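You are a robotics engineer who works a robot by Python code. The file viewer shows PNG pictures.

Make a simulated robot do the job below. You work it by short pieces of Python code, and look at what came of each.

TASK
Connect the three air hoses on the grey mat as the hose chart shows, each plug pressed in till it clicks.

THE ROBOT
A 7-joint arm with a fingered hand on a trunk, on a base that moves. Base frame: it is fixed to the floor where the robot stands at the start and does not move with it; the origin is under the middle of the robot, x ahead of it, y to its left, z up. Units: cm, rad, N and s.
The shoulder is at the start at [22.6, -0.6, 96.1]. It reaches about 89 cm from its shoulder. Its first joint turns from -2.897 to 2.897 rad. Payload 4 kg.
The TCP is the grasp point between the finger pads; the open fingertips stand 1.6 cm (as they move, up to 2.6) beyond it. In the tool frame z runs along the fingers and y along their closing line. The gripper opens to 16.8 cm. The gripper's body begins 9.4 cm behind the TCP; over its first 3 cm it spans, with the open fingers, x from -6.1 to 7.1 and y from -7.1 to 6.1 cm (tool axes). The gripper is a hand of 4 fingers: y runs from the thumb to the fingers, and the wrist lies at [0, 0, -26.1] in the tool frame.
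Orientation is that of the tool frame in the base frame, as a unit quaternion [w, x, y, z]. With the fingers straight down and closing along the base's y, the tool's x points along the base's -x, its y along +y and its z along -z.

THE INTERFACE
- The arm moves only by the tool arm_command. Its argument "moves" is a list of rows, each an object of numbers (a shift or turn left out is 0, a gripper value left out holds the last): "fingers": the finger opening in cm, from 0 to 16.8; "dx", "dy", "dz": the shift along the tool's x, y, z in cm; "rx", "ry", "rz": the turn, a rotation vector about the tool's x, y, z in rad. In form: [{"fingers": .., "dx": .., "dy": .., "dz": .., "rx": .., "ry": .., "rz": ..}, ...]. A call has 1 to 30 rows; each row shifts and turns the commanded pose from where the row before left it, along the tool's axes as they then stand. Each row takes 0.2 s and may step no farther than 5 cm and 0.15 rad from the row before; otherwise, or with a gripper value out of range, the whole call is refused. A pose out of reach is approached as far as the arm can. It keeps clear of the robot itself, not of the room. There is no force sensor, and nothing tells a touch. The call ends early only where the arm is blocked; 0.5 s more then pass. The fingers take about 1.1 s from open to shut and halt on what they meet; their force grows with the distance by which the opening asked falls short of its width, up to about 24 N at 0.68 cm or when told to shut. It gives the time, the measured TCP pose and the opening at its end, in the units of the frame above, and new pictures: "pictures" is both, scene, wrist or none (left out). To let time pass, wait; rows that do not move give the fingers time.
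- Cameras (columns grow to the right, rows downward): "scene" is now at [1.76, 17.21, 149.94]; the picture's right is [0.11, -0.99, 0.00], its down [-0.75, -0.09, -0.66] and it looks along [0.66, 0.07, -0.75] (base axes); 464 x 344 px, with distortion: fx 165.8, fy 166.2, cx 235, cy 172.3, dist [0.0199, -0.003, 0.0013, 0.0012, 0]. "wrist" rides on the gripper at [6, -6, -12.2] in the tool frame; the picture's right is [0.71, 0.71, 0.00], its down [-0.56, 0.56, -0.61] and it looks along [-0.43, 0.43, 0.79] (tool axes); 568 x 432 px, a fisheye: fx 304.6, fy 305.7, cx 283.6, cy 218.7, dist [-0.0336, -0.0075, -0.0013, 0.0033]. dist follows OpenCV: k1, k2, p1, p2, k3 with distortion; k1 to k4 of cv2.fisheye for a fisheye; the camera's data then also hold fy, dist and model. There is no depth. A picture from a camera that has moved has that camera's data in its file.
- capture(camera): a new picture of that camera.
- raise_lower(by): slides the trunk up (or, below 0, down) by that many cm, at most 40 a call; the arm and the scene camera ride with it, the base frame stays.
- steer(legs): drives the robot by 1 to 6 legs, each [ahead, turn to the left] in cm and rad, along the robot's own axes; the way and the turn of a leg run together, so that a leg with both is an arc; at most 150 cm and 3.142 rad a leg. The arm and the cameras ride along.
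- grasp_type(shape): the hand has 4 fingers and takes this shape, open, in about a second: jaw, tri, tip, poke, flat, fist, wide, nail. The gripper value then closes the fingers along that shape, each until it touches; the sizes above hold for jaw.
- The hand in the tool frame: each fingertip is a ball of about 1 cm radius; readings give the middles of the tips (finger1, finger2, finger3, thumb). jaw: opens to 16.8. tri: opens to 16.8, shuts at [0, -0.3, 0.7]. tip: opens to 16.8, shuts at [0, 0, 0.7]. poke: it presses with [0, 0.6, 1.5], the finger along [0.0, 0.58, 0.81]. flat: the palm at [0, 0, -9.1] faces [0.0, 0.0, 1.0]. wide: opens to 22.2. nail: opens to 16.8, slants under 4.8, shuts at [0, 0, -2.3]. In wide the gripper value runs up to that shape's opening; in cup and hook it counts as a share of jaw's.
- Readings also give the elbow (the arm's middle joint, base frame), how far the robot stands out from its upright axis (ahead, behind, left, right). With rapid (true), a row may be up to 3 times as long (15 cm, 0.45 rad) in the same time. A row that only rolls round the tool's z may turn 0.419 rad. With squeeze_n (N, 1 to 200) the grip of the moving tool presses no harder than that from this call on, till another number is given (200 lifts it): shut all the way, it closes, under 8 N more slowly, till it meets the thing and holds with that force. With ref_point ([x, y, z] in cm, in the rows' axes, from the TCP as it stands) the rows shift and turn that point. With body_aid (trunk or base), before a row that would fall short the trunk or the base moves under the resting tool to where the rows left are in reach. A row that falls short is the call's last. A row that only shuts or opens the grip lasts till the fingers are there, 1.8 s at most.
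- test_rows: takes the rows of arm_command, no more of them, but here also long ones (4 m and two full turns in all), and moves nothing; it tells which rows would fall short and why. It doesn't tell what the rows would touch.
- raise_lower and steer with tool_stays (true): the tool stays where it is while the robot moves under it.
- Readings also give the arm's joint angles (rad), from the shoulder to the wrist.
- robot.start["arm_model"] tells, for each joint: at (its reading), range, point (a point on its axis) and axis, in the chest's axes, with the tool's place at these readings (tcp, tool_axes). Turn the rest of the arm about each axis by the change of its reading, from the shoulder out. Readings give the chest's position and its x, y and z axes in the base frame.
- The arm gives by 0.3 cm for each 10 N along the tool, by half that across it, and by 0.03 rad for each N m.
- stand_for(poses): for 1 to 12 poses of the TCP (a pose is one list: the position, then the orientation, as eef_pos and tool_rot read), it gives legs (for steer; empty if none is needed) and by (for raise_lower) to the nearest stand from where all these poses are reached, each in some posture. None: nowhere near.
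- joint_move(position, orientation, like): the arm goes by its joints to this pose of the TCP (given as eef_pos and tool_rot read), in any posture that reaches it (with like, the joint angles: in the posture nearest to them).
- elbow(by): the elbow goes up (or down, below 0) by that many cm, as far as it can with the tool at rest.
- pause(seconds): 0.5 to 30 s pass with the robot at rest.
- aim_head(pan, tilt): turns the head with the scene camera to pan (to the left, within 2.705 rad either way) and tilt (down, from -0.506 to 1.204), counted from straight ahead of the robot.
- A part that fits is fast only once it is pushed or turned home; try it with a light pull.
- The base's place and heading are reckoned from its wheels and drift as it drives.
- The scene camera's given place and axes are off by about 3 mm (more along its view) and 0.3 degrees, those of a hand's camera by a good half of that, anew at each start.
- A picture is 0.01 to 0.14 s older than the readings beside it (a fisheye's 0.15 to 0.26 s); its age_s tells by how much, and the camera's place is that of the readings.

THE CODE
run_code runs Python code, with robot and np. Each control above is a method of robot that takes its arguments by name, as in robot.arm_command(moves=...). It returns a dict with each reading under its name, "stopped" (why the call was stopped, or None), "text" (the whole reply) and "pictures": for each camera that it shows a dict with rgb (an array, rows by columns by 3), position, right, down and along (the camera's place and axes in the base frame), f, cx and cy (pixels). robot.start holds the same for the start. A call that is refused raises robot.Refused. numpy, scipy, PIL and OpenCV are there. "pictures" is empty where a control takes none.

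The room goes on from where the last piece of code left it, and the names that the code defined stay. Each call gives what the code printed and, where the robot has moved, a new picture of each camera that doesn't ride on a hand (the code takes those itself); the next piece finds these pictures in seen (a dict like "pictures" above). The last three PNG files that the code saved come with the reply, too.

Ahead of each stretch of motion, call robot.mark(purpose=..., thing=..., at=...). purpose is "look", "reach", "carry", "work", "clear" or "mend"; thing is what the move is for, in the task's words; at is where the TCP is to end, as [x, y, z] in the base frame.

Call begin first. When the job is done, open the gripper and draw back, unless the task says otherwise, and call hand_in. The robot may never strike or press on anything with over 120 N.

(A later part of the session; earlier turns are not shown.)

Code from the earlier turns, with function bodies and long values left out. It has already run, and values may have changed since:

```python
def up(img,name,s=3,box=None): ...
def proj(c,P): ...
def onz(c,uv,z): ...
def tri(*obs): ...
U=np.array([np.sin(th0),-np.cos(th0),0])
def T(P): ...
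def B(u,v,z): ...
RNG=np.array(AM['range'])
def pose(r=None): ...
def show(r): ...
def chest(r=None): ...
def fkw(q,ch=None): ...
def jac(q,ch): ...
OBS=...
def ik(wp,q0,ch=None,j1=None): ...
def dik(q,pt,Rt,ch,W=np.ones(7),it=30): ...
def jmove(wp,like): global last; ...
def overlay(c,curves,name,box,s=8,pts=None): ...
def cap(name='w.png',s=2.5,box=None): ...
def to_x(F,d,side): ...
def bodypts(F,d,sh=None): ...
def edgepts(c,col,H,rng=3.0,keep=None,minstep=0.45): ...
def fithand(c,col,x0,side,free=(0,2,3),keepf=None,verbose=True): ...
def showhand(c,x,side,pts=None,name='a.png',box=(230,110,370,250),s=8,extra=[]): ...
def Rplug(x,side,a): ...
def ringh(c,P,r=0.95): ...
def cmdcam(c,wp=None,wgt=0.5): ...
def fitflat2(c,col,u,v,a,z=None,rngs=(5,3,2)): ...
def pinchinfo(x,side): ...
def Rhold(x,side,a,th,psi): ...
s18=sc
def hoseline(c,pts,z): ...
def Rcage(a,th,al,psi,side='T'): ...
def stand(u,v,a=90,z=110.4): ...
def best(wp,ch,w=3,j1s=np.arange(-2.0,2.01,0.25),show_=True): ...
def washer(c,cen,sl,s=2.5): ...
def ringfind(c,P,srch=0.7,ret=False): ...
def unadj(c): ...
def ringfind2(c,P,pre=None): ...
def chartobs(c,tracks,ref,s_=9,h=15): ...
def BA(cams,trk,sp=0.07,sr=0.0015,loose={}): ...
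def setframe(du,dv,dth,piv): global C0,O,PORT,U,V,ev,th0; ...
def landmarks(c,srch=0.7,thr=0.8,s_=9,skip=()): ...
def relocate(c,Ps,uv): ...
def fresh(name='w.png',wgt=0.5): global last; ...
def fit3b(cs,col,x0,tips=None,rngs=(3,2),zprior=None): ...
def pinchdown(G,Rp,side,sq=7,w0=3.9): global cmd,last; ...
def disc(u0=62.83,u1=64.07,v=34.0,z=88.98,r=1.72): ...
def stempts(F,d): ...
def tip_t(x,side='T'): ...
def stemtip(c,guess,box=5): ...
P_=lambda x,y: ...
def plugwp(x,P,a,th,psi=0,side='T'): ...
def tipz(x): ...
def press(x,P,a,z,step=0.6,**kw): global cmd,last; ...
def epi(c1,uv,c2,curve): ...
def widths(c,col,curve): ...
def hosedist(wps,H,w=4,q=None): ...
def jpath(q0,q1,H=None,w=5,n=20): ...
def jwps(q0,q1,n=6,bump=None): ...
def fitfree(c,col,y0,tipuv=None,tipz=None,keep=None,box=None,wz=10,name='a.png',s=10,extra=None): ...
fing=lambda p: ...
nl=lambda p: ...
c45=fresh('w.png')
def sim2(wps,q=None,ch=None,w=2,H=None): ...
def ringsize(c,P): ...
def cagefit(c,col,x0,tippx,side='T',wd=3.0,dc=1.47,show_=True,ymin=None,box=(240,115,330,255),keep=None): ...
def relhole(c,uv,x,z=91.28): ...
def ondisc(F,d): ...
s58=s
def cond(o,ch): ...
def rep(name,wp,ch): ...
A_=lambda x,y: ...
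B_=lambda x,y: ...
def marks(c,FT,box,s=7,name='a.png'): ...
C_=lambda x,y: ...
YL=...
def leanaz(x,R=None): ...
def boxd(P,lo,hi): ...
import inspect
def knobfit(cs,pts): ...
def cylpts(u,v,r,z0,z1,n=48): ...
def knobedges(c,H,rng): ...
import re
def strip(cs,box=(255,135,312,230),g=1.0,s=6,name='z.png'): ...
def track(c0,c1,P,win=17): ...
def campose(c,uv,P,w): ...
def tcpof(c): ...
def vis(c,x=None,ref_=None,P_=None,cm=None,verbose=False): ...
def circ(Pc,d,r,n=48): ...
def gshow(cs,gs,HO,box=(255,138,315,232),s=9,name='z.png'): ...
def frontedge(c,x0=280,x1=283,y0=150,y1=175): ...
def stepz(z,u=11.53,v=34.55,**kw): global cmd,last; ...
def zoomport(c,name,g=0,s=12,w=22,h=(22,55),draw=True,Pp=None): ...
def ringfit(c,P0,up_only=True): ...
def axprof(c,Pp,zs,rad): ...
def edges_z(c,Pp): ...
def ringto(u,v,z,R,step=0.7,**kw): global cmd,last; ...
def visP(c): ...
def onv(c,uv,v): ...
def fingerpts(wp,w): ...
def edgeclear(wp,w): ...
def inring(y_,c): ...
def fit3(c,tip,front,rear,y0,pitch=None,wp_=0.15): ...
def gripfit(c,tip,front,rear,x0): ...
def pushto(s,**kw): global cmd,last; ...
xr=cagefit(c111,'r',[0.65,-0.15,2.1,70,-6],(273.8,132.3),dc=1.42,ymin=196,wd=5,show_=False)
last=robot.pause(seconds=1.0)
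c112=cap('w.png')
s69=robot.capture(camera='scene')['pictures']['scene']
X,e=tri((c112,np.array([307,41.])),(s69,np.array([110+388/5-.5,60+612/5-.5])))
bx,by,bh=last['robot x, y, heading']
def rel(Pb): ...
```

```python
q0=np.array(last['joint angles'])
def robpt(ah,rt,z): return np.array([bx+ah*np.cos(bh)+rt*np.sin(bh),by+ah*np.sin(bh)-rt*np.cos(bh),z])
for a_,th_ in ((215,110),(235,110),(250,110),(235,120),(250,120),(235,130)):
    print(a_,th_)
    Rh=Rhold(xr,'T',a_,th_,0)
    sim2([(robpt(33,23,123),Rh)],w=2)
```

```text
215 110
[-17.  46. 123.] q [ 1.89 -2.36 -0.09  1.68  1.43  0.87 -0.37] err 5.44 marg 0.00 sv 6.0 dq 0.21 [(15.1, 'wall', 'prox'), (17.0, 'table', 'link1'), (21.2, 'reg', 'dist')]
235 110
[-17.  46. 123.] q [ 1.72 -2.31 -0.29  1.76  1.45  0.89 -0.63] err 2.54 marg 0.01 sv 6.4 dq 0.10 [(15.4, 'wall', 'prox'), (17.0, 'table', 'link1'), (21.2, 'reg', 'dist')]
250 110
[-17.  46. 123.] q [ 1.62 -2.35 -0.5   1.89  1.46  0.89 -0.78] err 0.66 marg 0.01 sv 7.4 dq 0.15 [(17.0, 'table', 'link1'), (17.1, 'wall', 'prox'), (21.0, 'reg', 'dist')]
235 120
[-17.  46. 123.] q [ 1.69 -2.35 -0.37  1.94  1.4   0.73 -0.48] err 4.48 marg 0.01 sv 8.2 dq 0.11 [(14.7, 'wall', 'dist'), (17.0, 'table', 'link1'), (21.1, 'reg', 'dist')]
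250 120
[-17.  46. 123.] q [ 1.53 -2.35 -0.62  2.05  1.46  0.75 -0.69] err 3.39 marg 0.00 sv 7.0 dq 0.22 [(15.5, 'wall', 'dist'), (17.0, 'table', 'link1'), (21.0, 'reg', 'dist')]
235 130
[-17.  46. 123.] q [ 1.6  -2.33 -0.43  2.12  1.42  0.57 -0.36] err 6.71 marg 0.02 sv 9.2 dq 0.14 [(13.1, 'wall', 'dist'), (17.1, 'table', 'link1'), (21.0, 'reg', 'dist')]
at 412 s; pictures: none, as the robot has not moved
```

```python
tilt58=float(np.arcsin(-s58['along'][2]));print(tilt58)
r_=robot.aim_head(pan=0.0,tilt=tilt58)
robot.mark(purpose='carry',thing='red hose to the pusher port PULL',at=[float(v) for v in plugwp(xr,B(57.28,34.4,93.5),200,90)[0]])
last=robot.steer(legs=[[-8,-0.15],[-39,0],[0,-1.607],[62,0]]);cmd=pose()
print(last['text'][:300]);bx,by,bh=last['robot x, y, heading'];print(T(np.array([bx,by,0])),np.degrees(bh-np.arctan2(U[1],U[0])))
s70=last['pictures']['scene'];up(s70['rgb'],'s.png',3)
c113=cap('w.png',2)
```

```text
0.90172819086078
time_s: 425.8
eef_pos: [-12.53, -6.82, 105.2]
tool_rot: [0.157, 0.959, -0.195, -0.134]
gripper_width: 1.09
shape: jaw
fingertips: [[1.41, -0.01, 0.75], [0.0, 1.52, 0.7], [-1.32, 0.02, 0.7], [0.08, -1.49, 0.55]]
joint angles: [1.63, -1.981, -0.286, 2.293, 0.853, 1.009, 0.398]
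elbow: [-17.38, 21.88, 1
[ 33.35 -40.01   0.  ] -0.00837383647222122
at 427 s; pictures: scene, s.png, w.png
```

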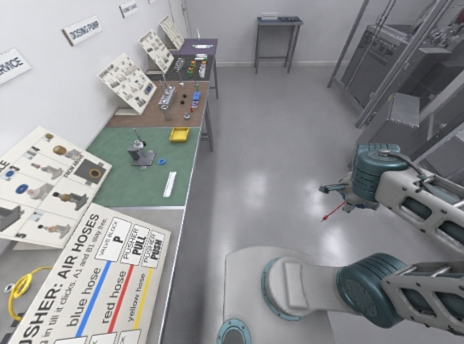

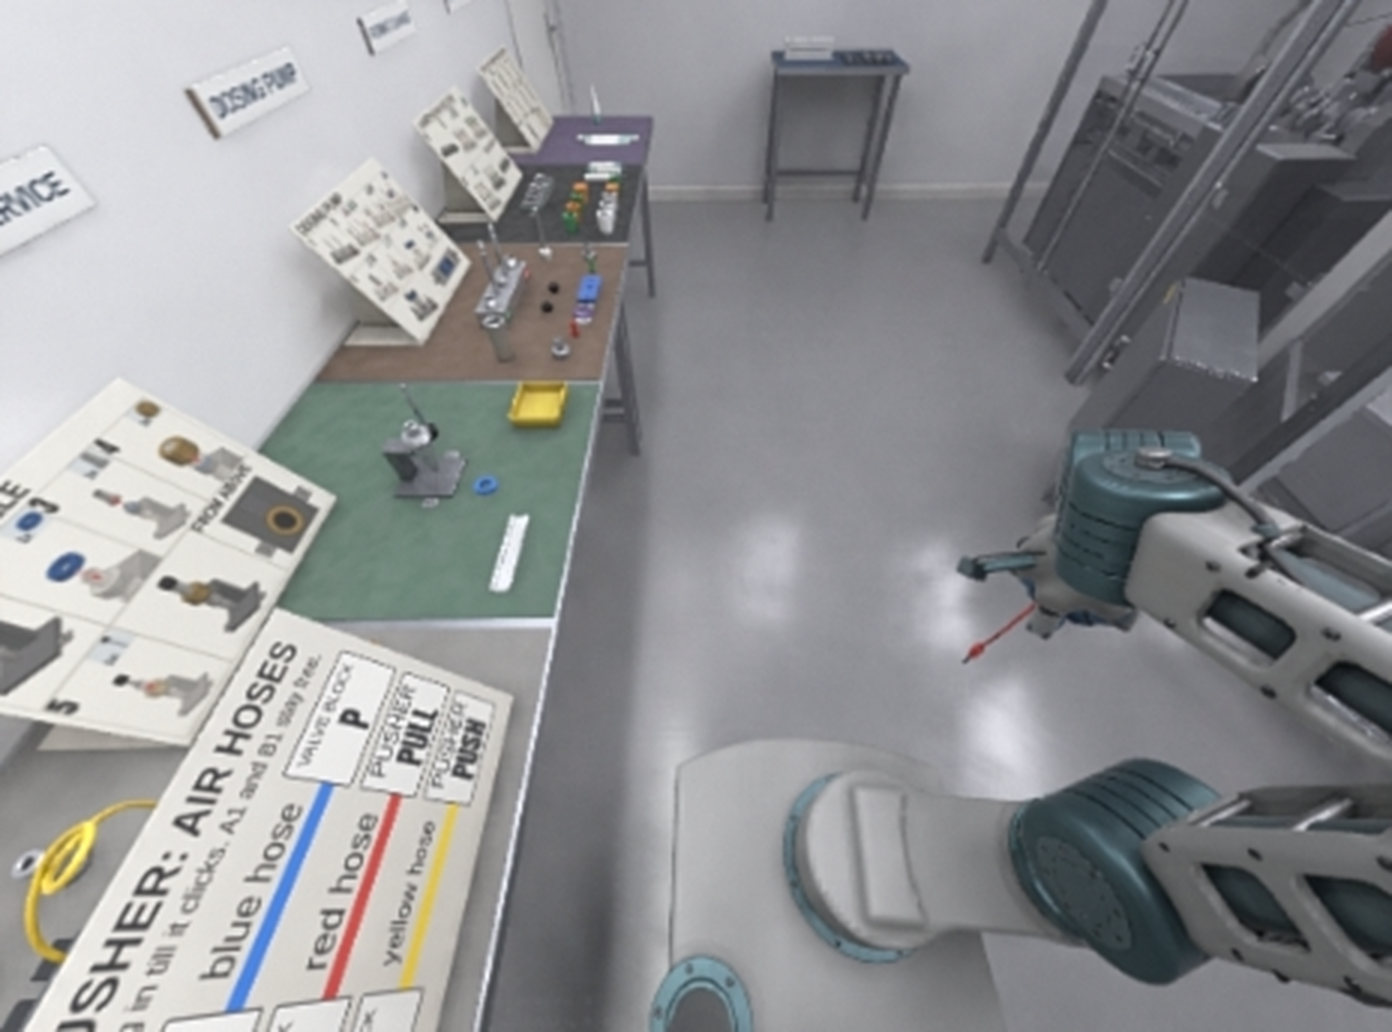

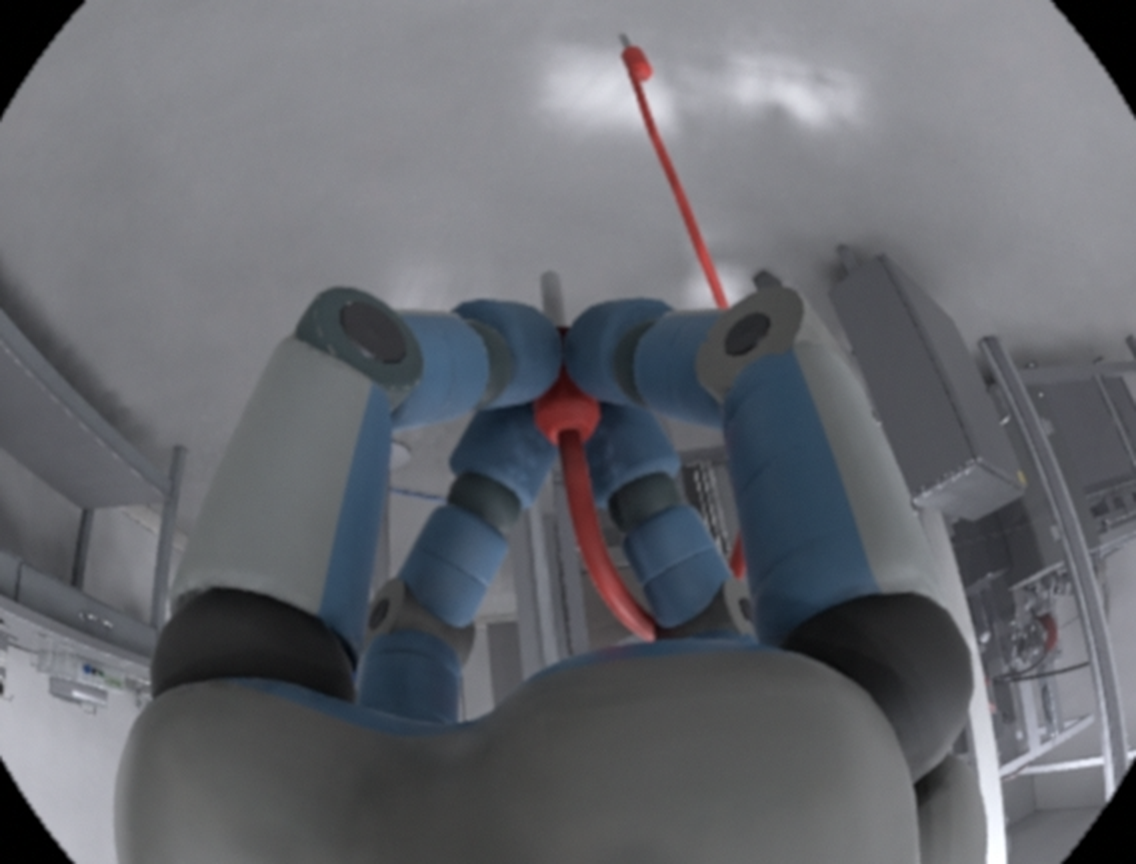

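```python
Ps=np.array([(57.5,4.5,86.6),(57.5,19.7,111.5),(93,43.2,86.6),(93,57.7,112),(68.3,0.3,86.3)])
uv=np.array([(513,695),(281,610),(336,497),(121,378),(552,623)])/3-0.33
print(np.round(proj(s70,np.array([B(*p) for p in Ps]))-uv,1))
relocate(s70,Ps,uv)
print(np.round(proj(s70,np.array([B(*p) for p in Ps]))-uv,1))
def basepose():
    global bx,by,bh
    bx,by,bh=last['robot x, y, heading'];t=T(np.array([bx,by,0]));h=np.degrees(bh-np.arctan2(U[1],U[0]));print('base',t[:2],h);return t[0],t[1],h
basepose()
print('edge',[np.round(T(onz(s70,np.array(p)/3-.33,86.3)),1) for p in [(478,1025),(553,625),(601,382),(629,243)]])
X,e=tri((c113,np.array([318,32.])),(s70,np.array([976/3-.3,651/3-.3])));print(rel(X),e,rel(pose()[0]))
```

```text
[[-5.   2.2]
 [-8.2  2.8]
 [-1.1  2.2]
 [-1.   2.9]
 [-2.3  2. ]]
shift [ 0.75 -1.16] turn 0.0243 res 1.2242515707596642 5
[[-0.5 -0.9]
 [-1.1  0. ]
 [ 0.4  1.7]
 [ 0.6  2.9]
 [ 1.1 -0.7]]
base [ 31.07 -37.82] -1.4007933214695216
edge [array([25.3,  0.8, 86.3]), array([67.6,  0.5, 86.3]), array([127.6,  -0.7,  86.3]), array([198. ,  -2.3,  86.3])]
[38.37 33.04 69.88] [array([ 0.4, -0.8]), array([0.3, 0.1])] [ 29.07  25.24 105.2 ]
at 427 s; pictures: none, as the robot has not moved
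```

```python
u0,v0,h0=basepose()
def arc(u,v,h,d,t):
    h=np.radians(h);R_=d/t;return u+R_*(np.sin(h+t)-np.sin(h)),v-R_*(np.cos(h+t)-np.cos(h)),np.degrees(h+t)
print(arc(u0,v0,h0+0.5,15.0,1.62))
print('plate',[np.round(rel(onz(s70,np.array(p)/3-.33,106)),1) for p in [(680,770),(800,738),(940,770),(985,940)]])
hf=92;chf=stand(40.5,-28.4,hf,110.3)
for ah,rt,lr in ((16,34,146),(18,30,146),(20,28,146),(18,32,130)):
    print('---',ah,rt,lr)
    Rh=Rhold(xr,'T',h0+lr,90,0);q1=sim2([(robpt(ah,rt,106),Rh)],w=2)
    wps=[plugwp(xr,B(66.5,-2,102),hf+lr,90),plugwp(xr,B(67,15,103),238,90),plugwp(xr,B(63,28,101),210,90),plugwp(xr,B(57.28,34.4,97),175,90),plugwp(xr,B(57.28,34.4,88.4),170,90)]
    q2=sim2(wps,q=q1,ch=chf,w=2,H=[YL])
```

```text
base [ 31.07 -37.82] -1.4007933214695216
(np.float64(40.466141449257584), np.float64(-28.256297236036396), np.float64(91.91836948972384))
plate [array([ 11.5, -18.4, 106. ]), array([ 14.2,  -7.1, 106. ]), array([ 11.5,   5.2, 106. ]), array([ -0.,   5., 106.])]
--- 16 34 146
[ 46.2 -72.2 106. ] q [ 2.22 -1.26 -0.47  2.35 -0.22  0.89 -0.69] err 0.01 marg 0.11 sv 5.7 dq 0.13 [(35.1, 'table', 'link1'), (38.7, 'chart1', 'link1'), (46.7, 'legs', 'link1')]
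[ 66.4  -2.2 107.1] q [ 1.85 -1.63 -0.6   2.39  0.25  0.98 -0.37] err 0.00 marg 0.17 sv 5.3 dq 0.09 [(16.1, 'chart1', 'dist'), (19.9, 'table', 'dist'), (29.9, 'hose', 'prox')]
[ 66.9  14.8 108.1] q [ 1.54 -1.4  -0.13  1.99  0.28  0.93 -0.31] err 0.01 marg 0.19 sv 5.6 dq 0.05 [(4.1, 'chart1', 'prox'), (18.1, 'hose', 'prox'), (19.6, 'table', 'dist')]
[ 62.8  27.9 106.1] q [ 1.12 -1.23  0.28  1.58  0.71  1.02  0.02] err 0.02 marg 0.59 sv 7.8 dq 0.06 [(-0.5, 'chart1', 'prox'), (7.2, 'hose', 'cam'), (14.0, 'pusher', 'dist')]
[ 57.1  34.4 102.1] q [ 0.57 -0.73  0.66  1.16  1.21  1.18  0.17] err 0.01 marg 0.26 sv 3.6 dq 0.08 [(1.4, 'chart1', 'prox'), (5.0, 'hose', 'prox'), (9.5, 'pusher', 'dist')]
[57.1 34.5 93.5] q [ 0.86 -1.06  0.87  1.11  0.97  1.15  0.57] err 0.01 marg 0.29 sv 3.8 dq 0.09 [(0.9, 'pusher', 'dist'), (3.5, 'hose', 'palm'), (5.0, 'chart1', 'fore')]
--- 18 30 146
[ 48.3 -68.3 106. ] q [ 2.08 -1.39 -0.63  2.45 -0.07  0.95 -0.56] err 0.01 marg 0.07 sv 4.6 dq 0.14 [(35.1, 'table', 'link1'), (38.7, 'chart1', 'link1'), (46.7, 'legs', 'link1')]
[ 66.4  -2.2 107.1] q [ 1.81 -1.59 -0.63  2.41  0.26  1.   -0.37] err 0.02 marg 0.11 sv 5.0 dq 0.08 [(16.1, 'chart1', 'dist'), (19.9, 'table', 'dist'), (29.9, 'hose', 'prox')]
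[ 66.9  14.8 108.1] q [ 1.5  -1.36 -0.16  2.01  0.27  0.93 -0.31] err 0.01 marg 0.17 sv 5.3 dq 0.05 [(4.1, 'chart1', 'prox'), (18.1, 'hose', 'prox'), (19.3, 'table', 'link1')]
[ 62.8  27.9 106.1] q [ 1.09 -1.19  0.26  1.61  0.7   1.01  0.02] err 0.02 marg 0.57 sv 8.0 dq 0.06 [(-0.5, 'chart1', 'prox'), (7.2, 'hose', 'cam'), (14.0, 'pusher', 'dist')]
[ 57.1  34.4 102.1] q [ 0.56 -0.72  0.65  1.18  1.19  1.18  0.19] err 0.01 marg 0.27 sv 3.6 dq 0.08 [(1.4, 'chart1', 'prox'), (5.0, 'hose', 'prox'), (9.5, 'pusher', 'dist')]
[57.1 34.5 93.5] q [ 0.84 -1.04  0.85  1.14  0.94  1.14  0.59] err 0.01 marg 0.30 sv 3.8 dq 0.09 [(0.9, 'pusher', 'dist'), (3.5, 'hose', 'palm'), (5.2, 'chart1', 'fore')]
--- 20 28 146
[ 50.4 -66.3 106. ] q [ 1.96 -1.5  -0.71  2.49  0.09  0.98 -0.46] err 0.01 marg 0.06 sv 4.2 dq 0.13 [(35.1, 'table', 'link1'), (38.7, 'chart1', 'link1'), (46.7, 'legs', 'link1')]
[ 66.4  -2.2 107.1] q [ 1.8  -1.59 -0.64  2.41  0.26  1.   -0.37] err 0.02 marg 0.09 sv 4.6 dq 0.06 [(16.1, 'chart1', 'dist'), (19.7, 'table', 'dist'), (29.9, 'hose', 'prox')]
[ 66.9  14.8 108.1] q [ 1.49 -1.35 -0.16  2.01  0.27  0.93 -0.31] err 0.01 marg 0.17 sv 5.2 dq 0.05 [(4.1, 'chart1', 'prox'), (18.1, 'hose', 'prox'), (19.2, 'table', 'link1')]
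[ 62.8  27.9 106.1] q [ 1.08 -1.18  0.26  1.61  0.7   1.01  0.02] err 0.02 marg 0.56 sv 8.0 dq 0.06 [(-0.5, 'chart1', 'prox'), (7.2, 'hose', 'cam'), (14.0, 'pusher', 'dist')]
[ 57.1  34.4 102.1] q [ 0.56 -0.71  0.65  1.18  1.19  1.18  0.19] err 0.01 marg 0.27 sv 3.6 dq 0.08 [(1.4, 'chart1', 'prox'), (5.0, 'hose', 'prox'), (9.5, 'pusher', 'dist')]
[57.1 34.5 93.5] q [ 0.84 -1.03  0.85  1.15  0.94  1.14  0.6 ] err 0.01 marg 0.31 sv 3.8 dq 0.09 [(0.9, 'pusher', 'dist'), (3.5, 'hose', 'palm'), (5.3, 'chart1', 'fore')]
--- 18 32 130
[ 48.3 -70.3 106. ] q [ 2.01 -1.5  -0.62  2.44  0.23  0.95 -0.36] err 0.02 marg 0.11 sv 5.5 dq 0.14 [(35.1, 'table', 'link1'), (38.7, 'chart1', 'link1'), (46.7, 'legs', 'link1')]
[ 66.3  -2.1 107.1] q [ 1.78 -1.85 -0.57  2.38  0.61  1.02 -0.14] err 0.01 marg 0.12 sv 5.2 dq 0.09 [(15.6, 'chart1', 'dist'), (19.7, 'table', 'dist'), (28.4, 'hose', 'prox')]
[ 66.9  14.8 108.1] q [ 1.56 -1.42 -0.12  1.98  0.28  0.93 -0.31] err 0.01 marg 0.20 sv 6.1 dq 0.07 [(4.1, 'chart1', 'prox'), (18.1, 'hose', 'prox'), (19.6, 'table', 'dist')]
[ 62.8  27.9 106.1] q [ 1.13 -1.24  0.29  1.57  0.72  1.02  0.01] err 0.02 marg 0.60 sv 7.8 dq 0.06 [(-0.5, 'chart1', 'prox'), (7.2, 'hose', 'cam'), (14.0, 'pusher', 'dist')]
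[ 57.1  34.4 102.1] q [ 0.57 -0.73  0.66  1.16  1.22  1.18  0.17] err 0.01 marg 0.25 sv 3.6 dq 0.09 [(1.4, 'chart1', 'prox'), (5.0, 'hose', 'prox'), (9.5, 'pusher', 'dist')]
[57.1 34.5 93.5] q [ 0.87 -1.07  0.88  1.09  0.98  1.15  0.56] err 0.01 marg 0.28 sv 3.8 dq 0.09 [(0.9, 'pusher', 'dist'), (3.5, 'hose', 'palm'), (4.9, 'chart1', 'fore')]
at 427 s; pictures: none, as the robot has not moved
```

```python
ch0=chest()
for ah,rt,lr in ((18,32,146),(20,30,146),(20,34,140)):
    Rh=Rhold(xr,'T',h0+lr,90,0);wp=(robpt(ah,rt,106),Rh);print('---',ah,rt,lr)
    for j1 in (-0.6,-0.3,0.0):
        W_=np.ones(7);W_[0]=0
        q1,e=dik(np.array([j1,1.7,0.2,2.2,0.,0.9,-1.9]),wp[0],wp[1],ch0,W_,it=100);print(j1,q1,round(e,2),'marg %.2f'%np.minimum(q1-RNG[:,0],RNG[:,1]-q1).min(),'sv %.1f'%np.linalg.svd(jac(q1,ch0)[2])[1][-1])
print(RNG)
```

```text
--- 18 32 146
-0.6 [-0.6   2.3   0.16  1.72 -0.37  1.03 -1.27] 5.77 marg 0.06 sv 9.4
-0.3 [-0.3   2.34  0.12  1.81 -0.76  1.04 -1.27] 0.84 marg 0.01 sv 8.3
0.0 [ 0.    2.19 -0.03  1.99 -0.83  1.05 -1.37] 0.01 marg 0.16 sv 8.9
--- 20 30 146
-0.6 [-0.6   2.3   0.09  1.81 -0.41  1.   -1.23] 4.71 marg 0.06 sv 9.7
-0.3 [-0.3   2.35  0.03  1.92 -0.77  1.02 -1.28] 0.01 marg 0.00 sv 8.8
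0.0 [ 0.    2.17 -0.13  2.09 -0.81  1.04 -1.36] 0.0 marg 0.18 sv 9.3
--- 20 34 140
-0.6 [-0.6   2.34  0.22  1.66 -0.47  1.   -1.11] 3.06 marg 0.02 sv 8.9
-0.3 [-0.3   2.28  0.12  1.8  -0.71  0.99 -1.16] 0.01 marg 0.08 sv 8.8
0.0 [ 0.    2.08 -0.04  1.99 -0.73  0.99 -1.24] 0.02 marg 0.28 sv 9.6
[[-2.86  2.86]
 [-2.36  2.36]
 [-1.47  2.06]
 [ 0.35  2.57]
 [-1.47  1.47]
 [-2.01  2.01]
 [-3.    3.  ]]
at 427 s; pictures: none, as the robot has not moved
```

```python
c=cap('w.png',2.0)
s=robot.capture(camera='scene')['pictures']['scene']
from PIL import Image
Image.fromarray(s['rgb']).resize((464*3,344*3),Image.LANCZOS).save('s.png')
print(last['text'])
```

```text
time_s: 425.8
eef_pos: [-12.53, -6.82, 105.2]
tool_rot: [0.157, 0.959, -0.195, -0.134]
gripper_width: 1.09
shape: jaw
fingertips: [[1.41, -0.01, 0.75], [0.0, 1.52, 0.7], [-1.32, 0.02, 0.7], [0.08, -1.49, 0.55]]
joint angles: [1.63, -1.981, -0.286, 2.293, 0.853, 1.009, 0.398]
elbow: [-17.38, 21.88, 136.74]
trunk travel left (down, up): [-58.9, 0.1]
robot x, y, heading: [-1.03, 29.92, -1.159]
stands out: [34.6, 26.1, 26.7, 28.5]
chest position: [-1.35, 30.13, 110.47]
chest axes: [[0.396, -0.9183, 0.0002], [0.9183, 0.396, 0.0001], [-0.0001, 0.0002, 1.0]]
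head pan, tilt: [0.0, 0.902]
at 431 s; pictures: w.png, s.png
```

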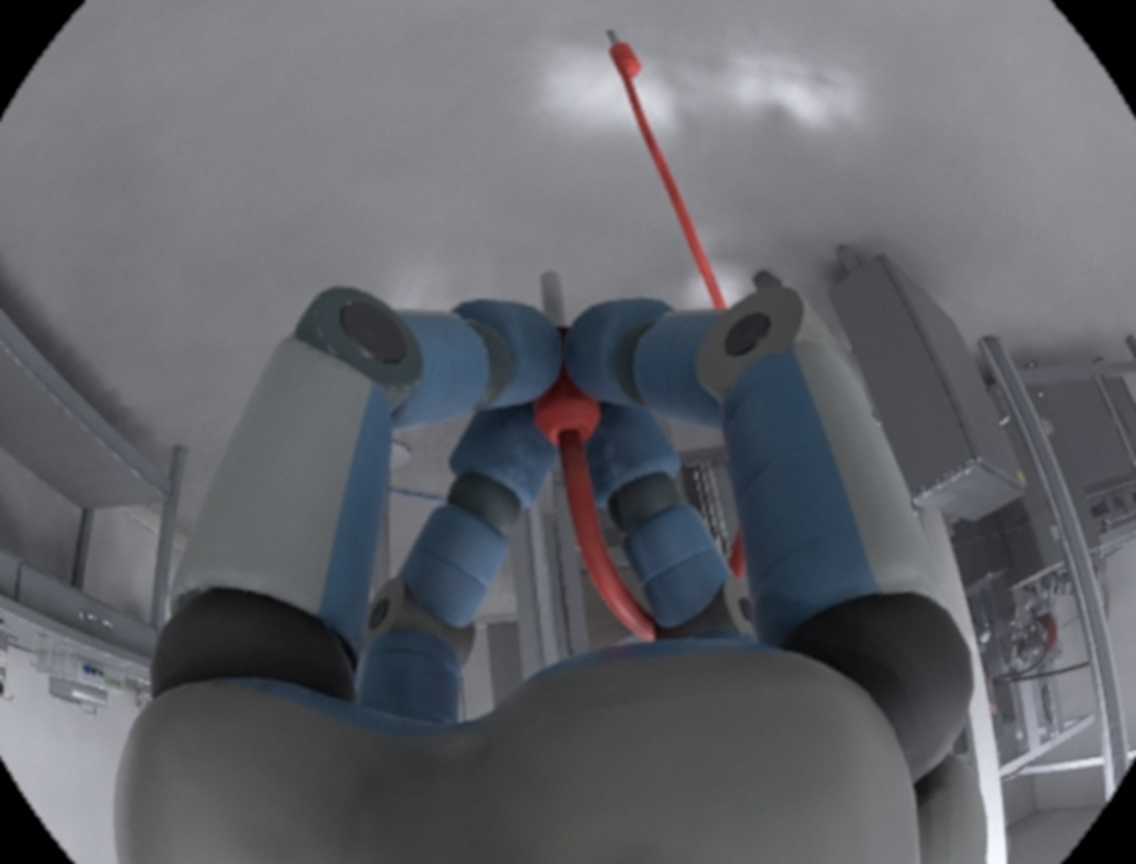

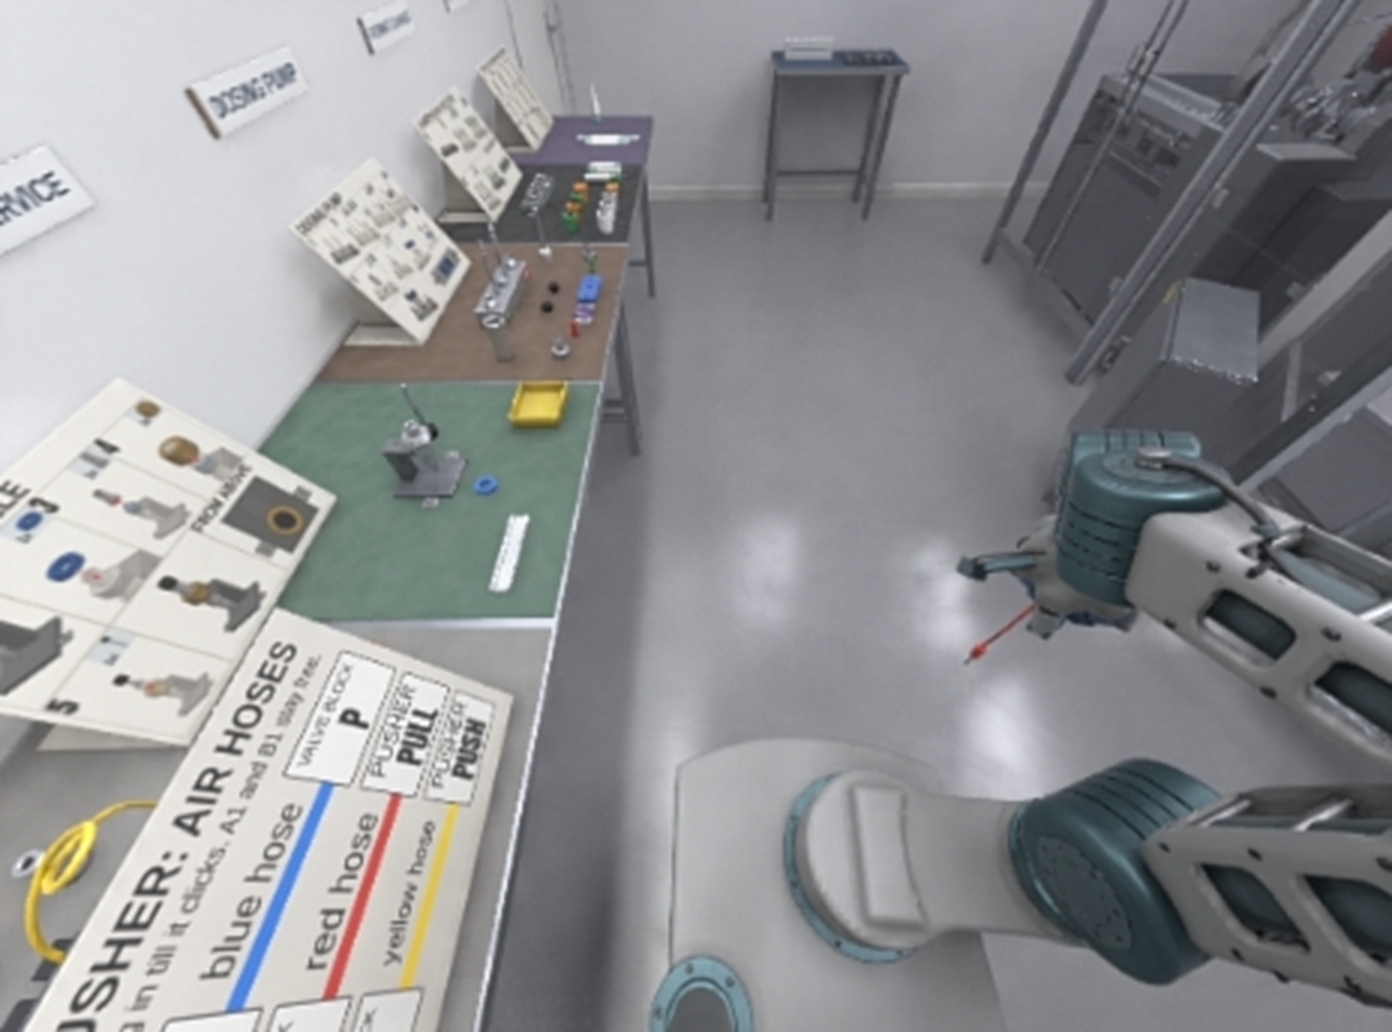

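```python
print(list(OBS.keys()))
u0,v0,h0=basepose()
wpc=(robpt(20,34,106),Rhold(xr,'T',h0+140,90,0))
q0=np.array(last['joint angles']);q1,e=ik(wpc,[0.0,2.08,-0.04,1.99,-0.73,0.99,-1.24]);print(q1,e)
jpath(q0,q1)
ch=chest()
for t in np.linspace(0,1,11):
    q=q0+(q1-q0)*t;p,R,pts,axs=fkw(q,ch);print(round(t,1),np.round(rel(p),1),np.round(R[:,2],2),'elbow',np.round(rel(pts[3]),1))
print(RNG)
```

```text
['table', 'wall', 'chart1', 'chart2', 'pusher', 'valve', 'reg', 'ring', 'nozzle', 'washer', 'legs']
base [ 31.07 -37.82] -1.4007933214695216
[-0.    2.08 -0.04  1.99 -0.72  0.99 -1.24] 0.0007415195039014189
[(35.1, 'table', 'link1', np.float64(0.0)), (38.7, 'chart1', 'link1', np.float64(0.0)), (46.7, 'legs', 'link1', np.float64(0.0))] (99,)
[[59.5, -63.6, 105.0], [64.3, -69.4, 103.7], [66.6, -74.0, 103.1], [65.0, -76.8, 103.4], [59.4, -76.5, 104.4], [50.2, -72.3, 106.0]]
0.0 [ 29.1  25.1 105. ] [-0.32 -0.25 -0.92] elbow [  0.9  18.2 136.7]
0.1 [ 31.8  28.  104.3] [-0.29 -0.19 -0.94] elbow [  4.   17.1 136.7]
0.2 [ 34.   30.7 103.7] [-0.24 -0.14 -0.96] elbow [  7.4  15.9 136.8]
0.3 [ 35.6  33.2 103.3] [-0.2  -0.12 -0.97] elbow [ 10.7  14.6 136.9]
0.4 [ 36.4  35.3 103.1] [-0.15 -0.11 -0.98] elbow [ 13.8  13.3 136.9]
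0.5 [ 36.2  37.  103.2] [-0.1  -0.13 -0.99] elbow [ 16.6  11.8 136.9]
0.6 [ 34.9  38.1 103.4] [-0.07 -0.16 -0.98] elbow [ 18.8  10.3 137. ]
0.7 [ 32.6  38.5 103.8] [-0.05 -0.2  -0.98] elbow [ 20.4   8.7 136.9]
0.8 [ 29.3  38.  104.4] [-0.05 -0.25 -0.97] elbow [ 21.4   6.9 136.9]
0.9 [ 25.   36.5 105.1] [-0.07 -0.31 -0.95] elbow [ 21.5   4.8 136.9]
1.0 [ 20.  34. 106.] [-0.1  -0.35 -0.93] elbow [ 21.    2.5 136.8]
[[-2.86  2.86]
 [-2.36  2.36]
 [-1.47  2.06]
 [ 0.35  2.57]
 [-1.47  1.47]
 [-2.01  2.01]
 [-3.    3.  ]]
at 431 s; pictures: none, as the robot has not moved
```

```python
print(arc(u0,v0,h0,15.0,1.62))
robot.mark(purpose='carry',thing='red hose plug',at=[float(x) for x in B(74,-7,106)])
jmove(wpc,q1);cmd=wpc
c114=cap('w.png',2.0)
print(last['fingertips'],last['stands out'])
```

```text
(np.float64(40.54927967986646), np.float64(-28.338687816894215), np.float64(91.41836948972384))
t 437.6 stopped None tcp [-24.25  -2.08 106.01] T [ 50.26 -72.39 106.01] w 1.08 q [0.021, 2.056, -0.054, 2.009, -0.721, 0.99, -1.246] elbowT [ 52.17 -40.94 136.94] trunk [-58.9, 0.1]
  err [-0.07 -0.06  0.01] [ 0.  0. -0.]
[[1.39, -0.04, 0.56], [0.0, 1.52, 0.7], [-1.32, 0.02, 0.7], [0.08, -1.49, 0.55]] [30.3, 26.1, 26.7, 39.2]
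at 438 s; pictures: scene, w.png
```

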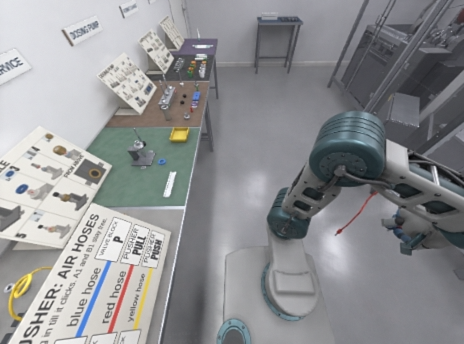

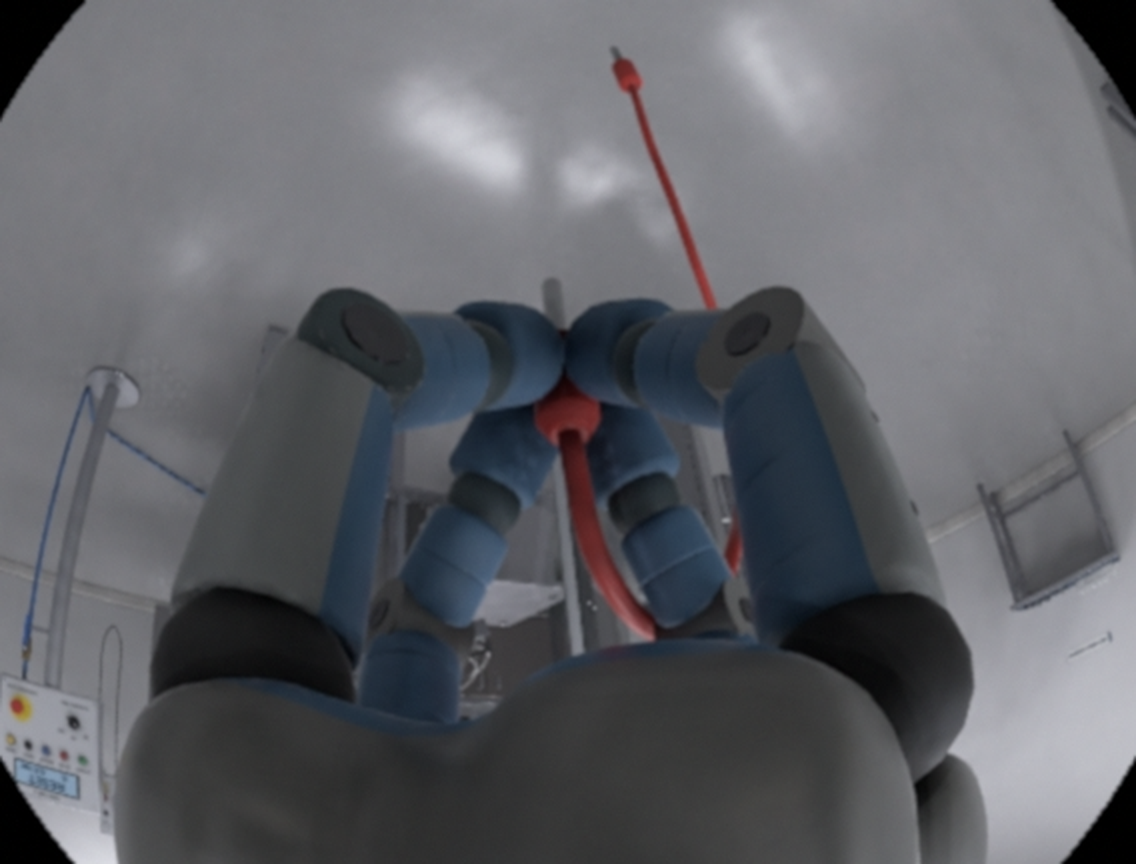

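```python
strip([c113,c,c114],box=(250,128,315,235),s=7)
```

```text
at 438 s; pictures: z.png
```

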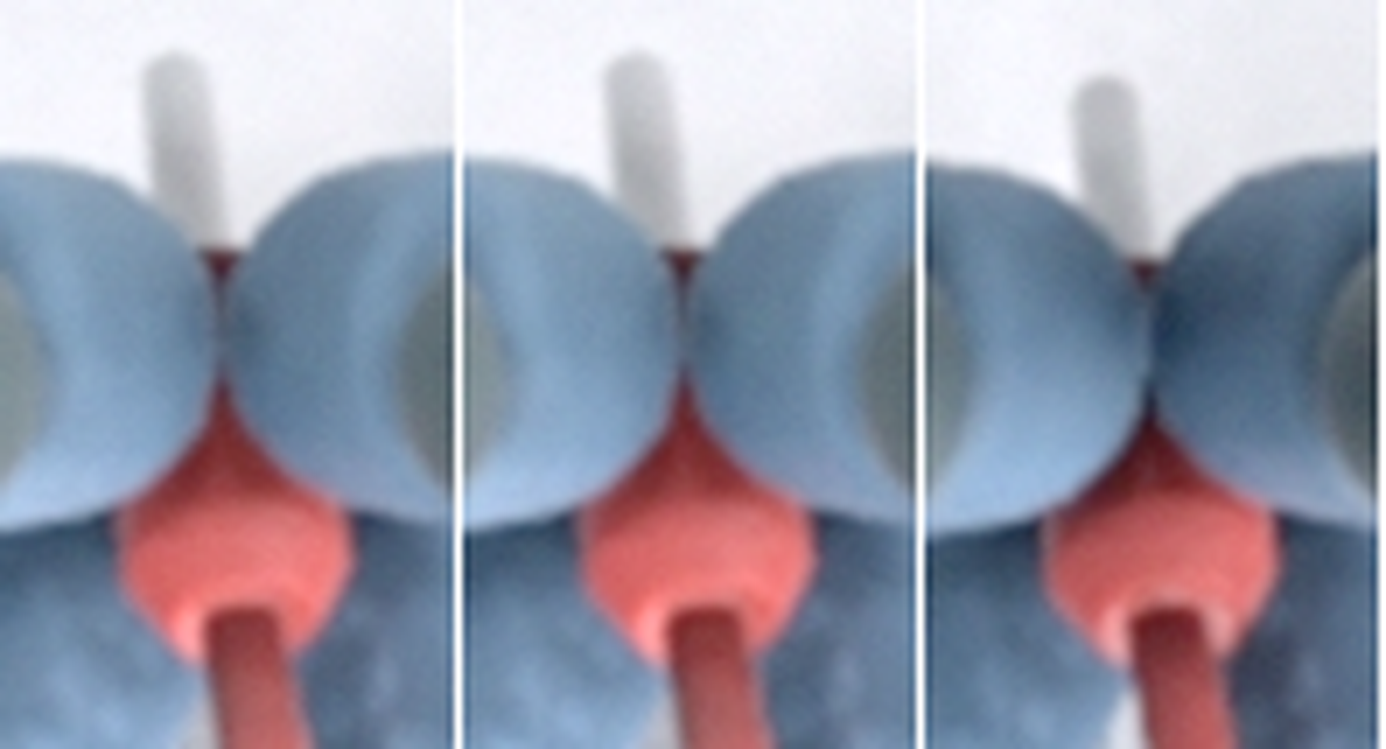

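```python
xr=cagefit(c114,'r',xr,(275.2,138.2),dc=1.42,ymin=196,wd=5,show_=False)
last=robot.steer(legs=[[15.0,1.62]]);show(last);cmd=pose();u0,v0,h0=basepose()
s71=last['pictures']['scene'];up(s71['rgb'],'s.png',3)
c115=cap('w.png',2.0);print(last['fingertips'])
```

```text
x [ 0.44 -0.13  2.11 74.11 -5.51 -0.42  1.41] dist [1.36 1.48 1.35 1.46] behind front [1.43 1.88 1.65 1.22] tip [ 0.58 -1.14  4.84] res 0.2210657519990434
t 445.7 stopped None tcp [ 44.33   3.25 106.01] T [ 74.41  -7.98 106.01] w 1.08 q [0.023, 2.056, -0.056, 2.007, -0.724, 0.993, -1.25] elbowT [ 43.08  -7.05 136.82] trunk [-58.9, 0.1]
base [ 40.88 -28.32] 90.04327078140987
[[1.39, -0.04, 0.56], [0.0, 1.52, 0.7], [-1.32, 0.02, 0.7], [0.08, -1.49, 0.55]]
at 447 s; pictures: scene, s.png, w.png
```

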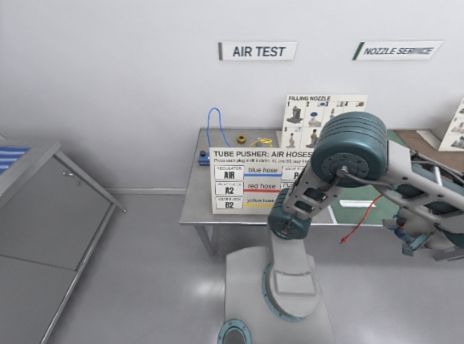

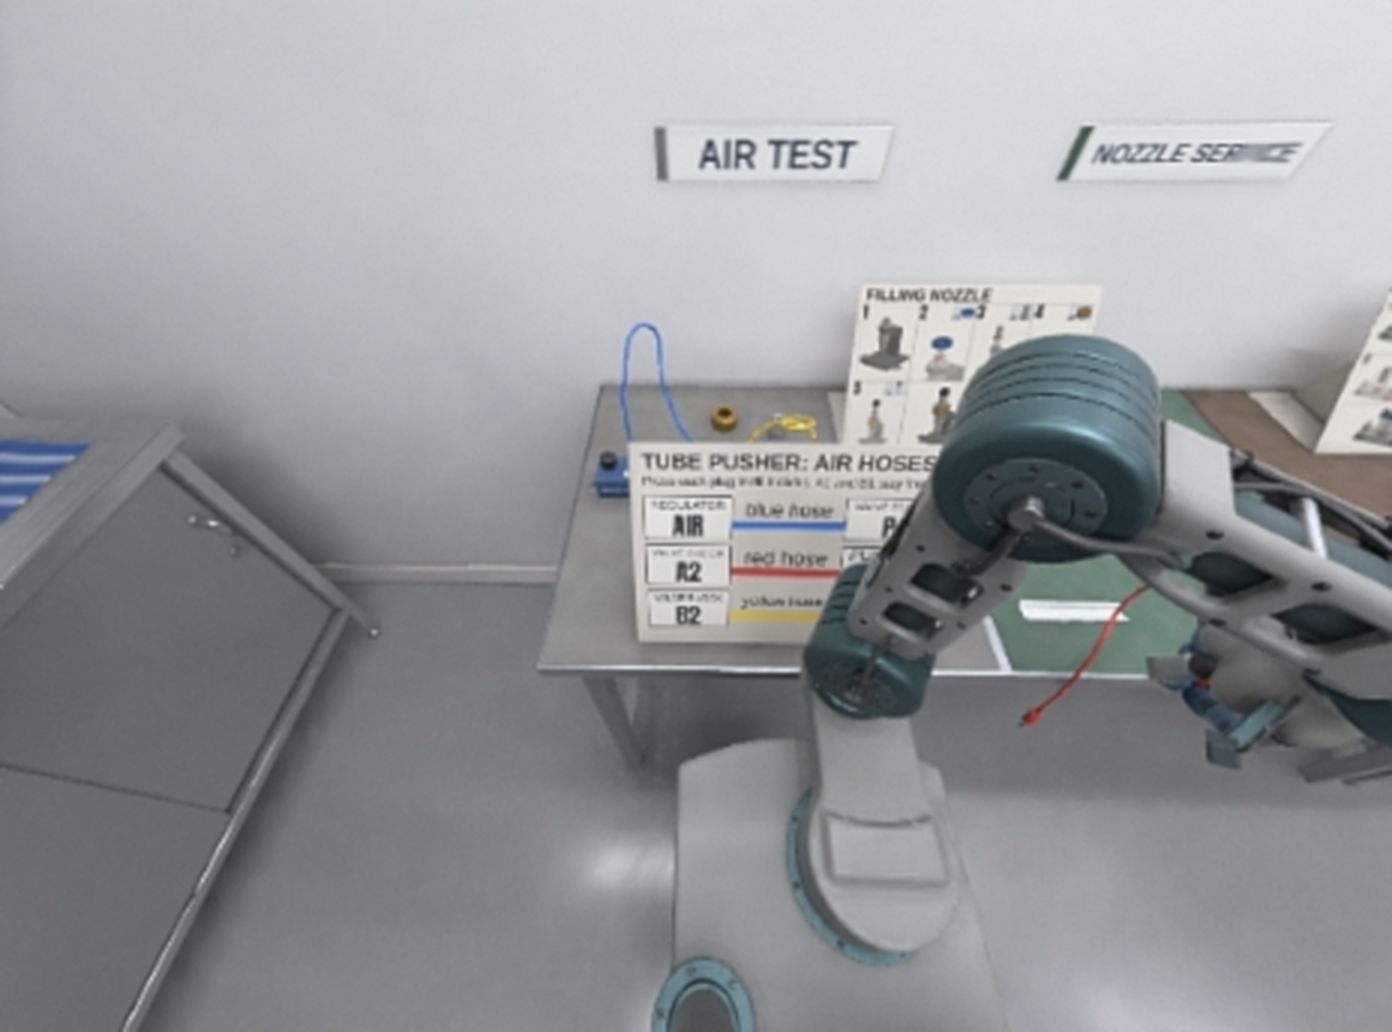

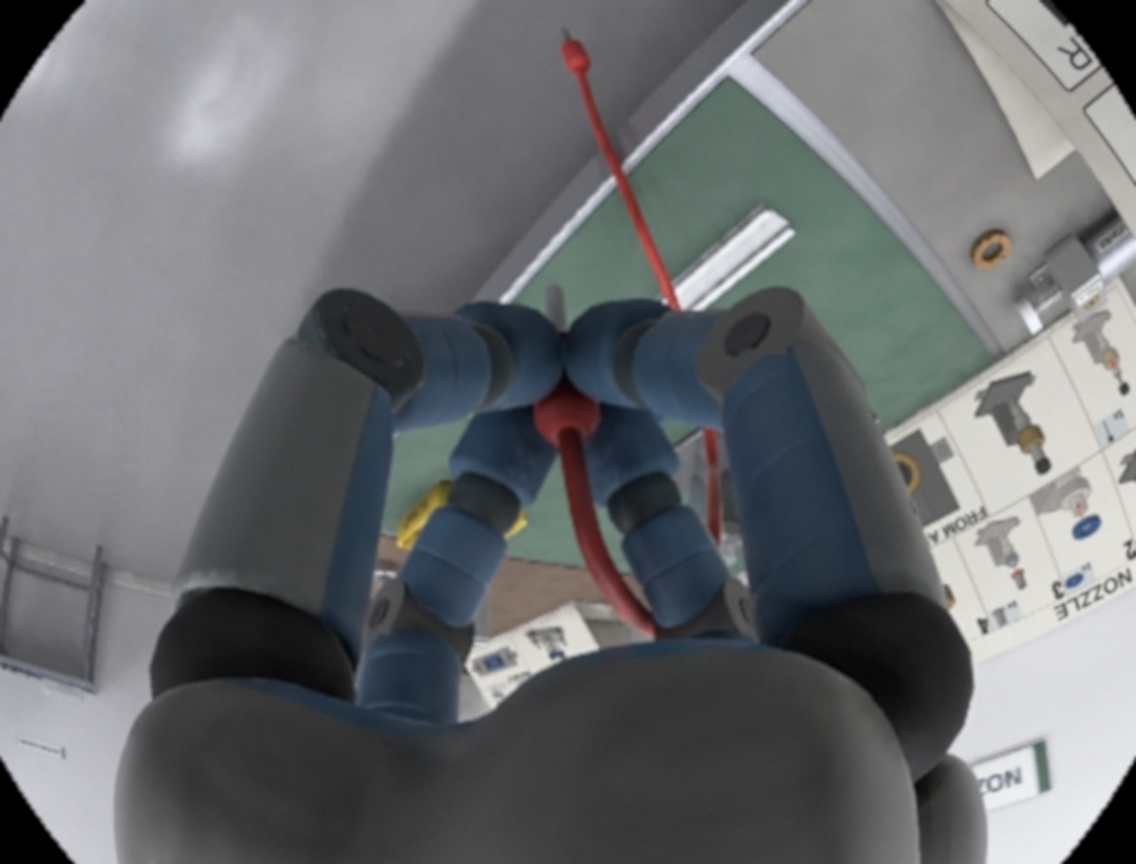

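```python
LM=np.array([[14,4.5,86.6],[14,19.7,111.5],[51.4,57.7,112],[93,57.7,112],[28.3,51.1,87.8],[63.35,25.27,86.7],[67.5,0.3,86.5],[69.15,0.3,86.5],[0.7,0,86.25],[63.4,33.95,88.98]])
Pb=np.array([B(*l) for l in LM])
overlay(s71,[], 's.png',(160,80,400,250),6,proj(s71,Pb))
overlay(c115,[], 'w.png',(300,0,568,220),5,proj(c115,Pb))
print(proj(s71,Pb));print(proj(c115,Pb))
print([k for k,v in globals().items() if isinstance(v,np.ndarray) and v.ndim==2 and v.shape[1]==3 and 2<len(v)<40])
```

```text
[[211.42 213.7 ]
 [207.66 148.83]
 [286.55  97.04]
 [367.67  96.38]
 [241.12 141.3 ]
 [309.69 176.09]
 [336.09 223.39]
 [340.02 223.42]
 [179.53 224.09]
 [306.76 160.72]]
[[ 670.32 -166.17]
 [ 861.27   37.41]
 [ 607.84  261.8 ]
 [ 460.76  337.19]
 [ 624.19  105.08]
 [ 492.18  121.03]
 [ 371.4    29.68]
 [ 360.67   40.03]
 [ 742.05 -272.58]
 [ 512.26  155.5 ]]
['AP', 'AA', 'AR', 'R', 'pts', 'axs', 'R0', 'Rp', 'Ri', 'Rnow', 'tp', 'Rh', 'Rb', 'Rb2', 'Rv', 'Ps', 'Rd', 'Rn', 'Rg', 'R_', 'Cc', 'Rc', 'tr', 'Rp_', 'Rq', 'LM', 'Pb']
at 447 s; pictures: s.png, w.png
```

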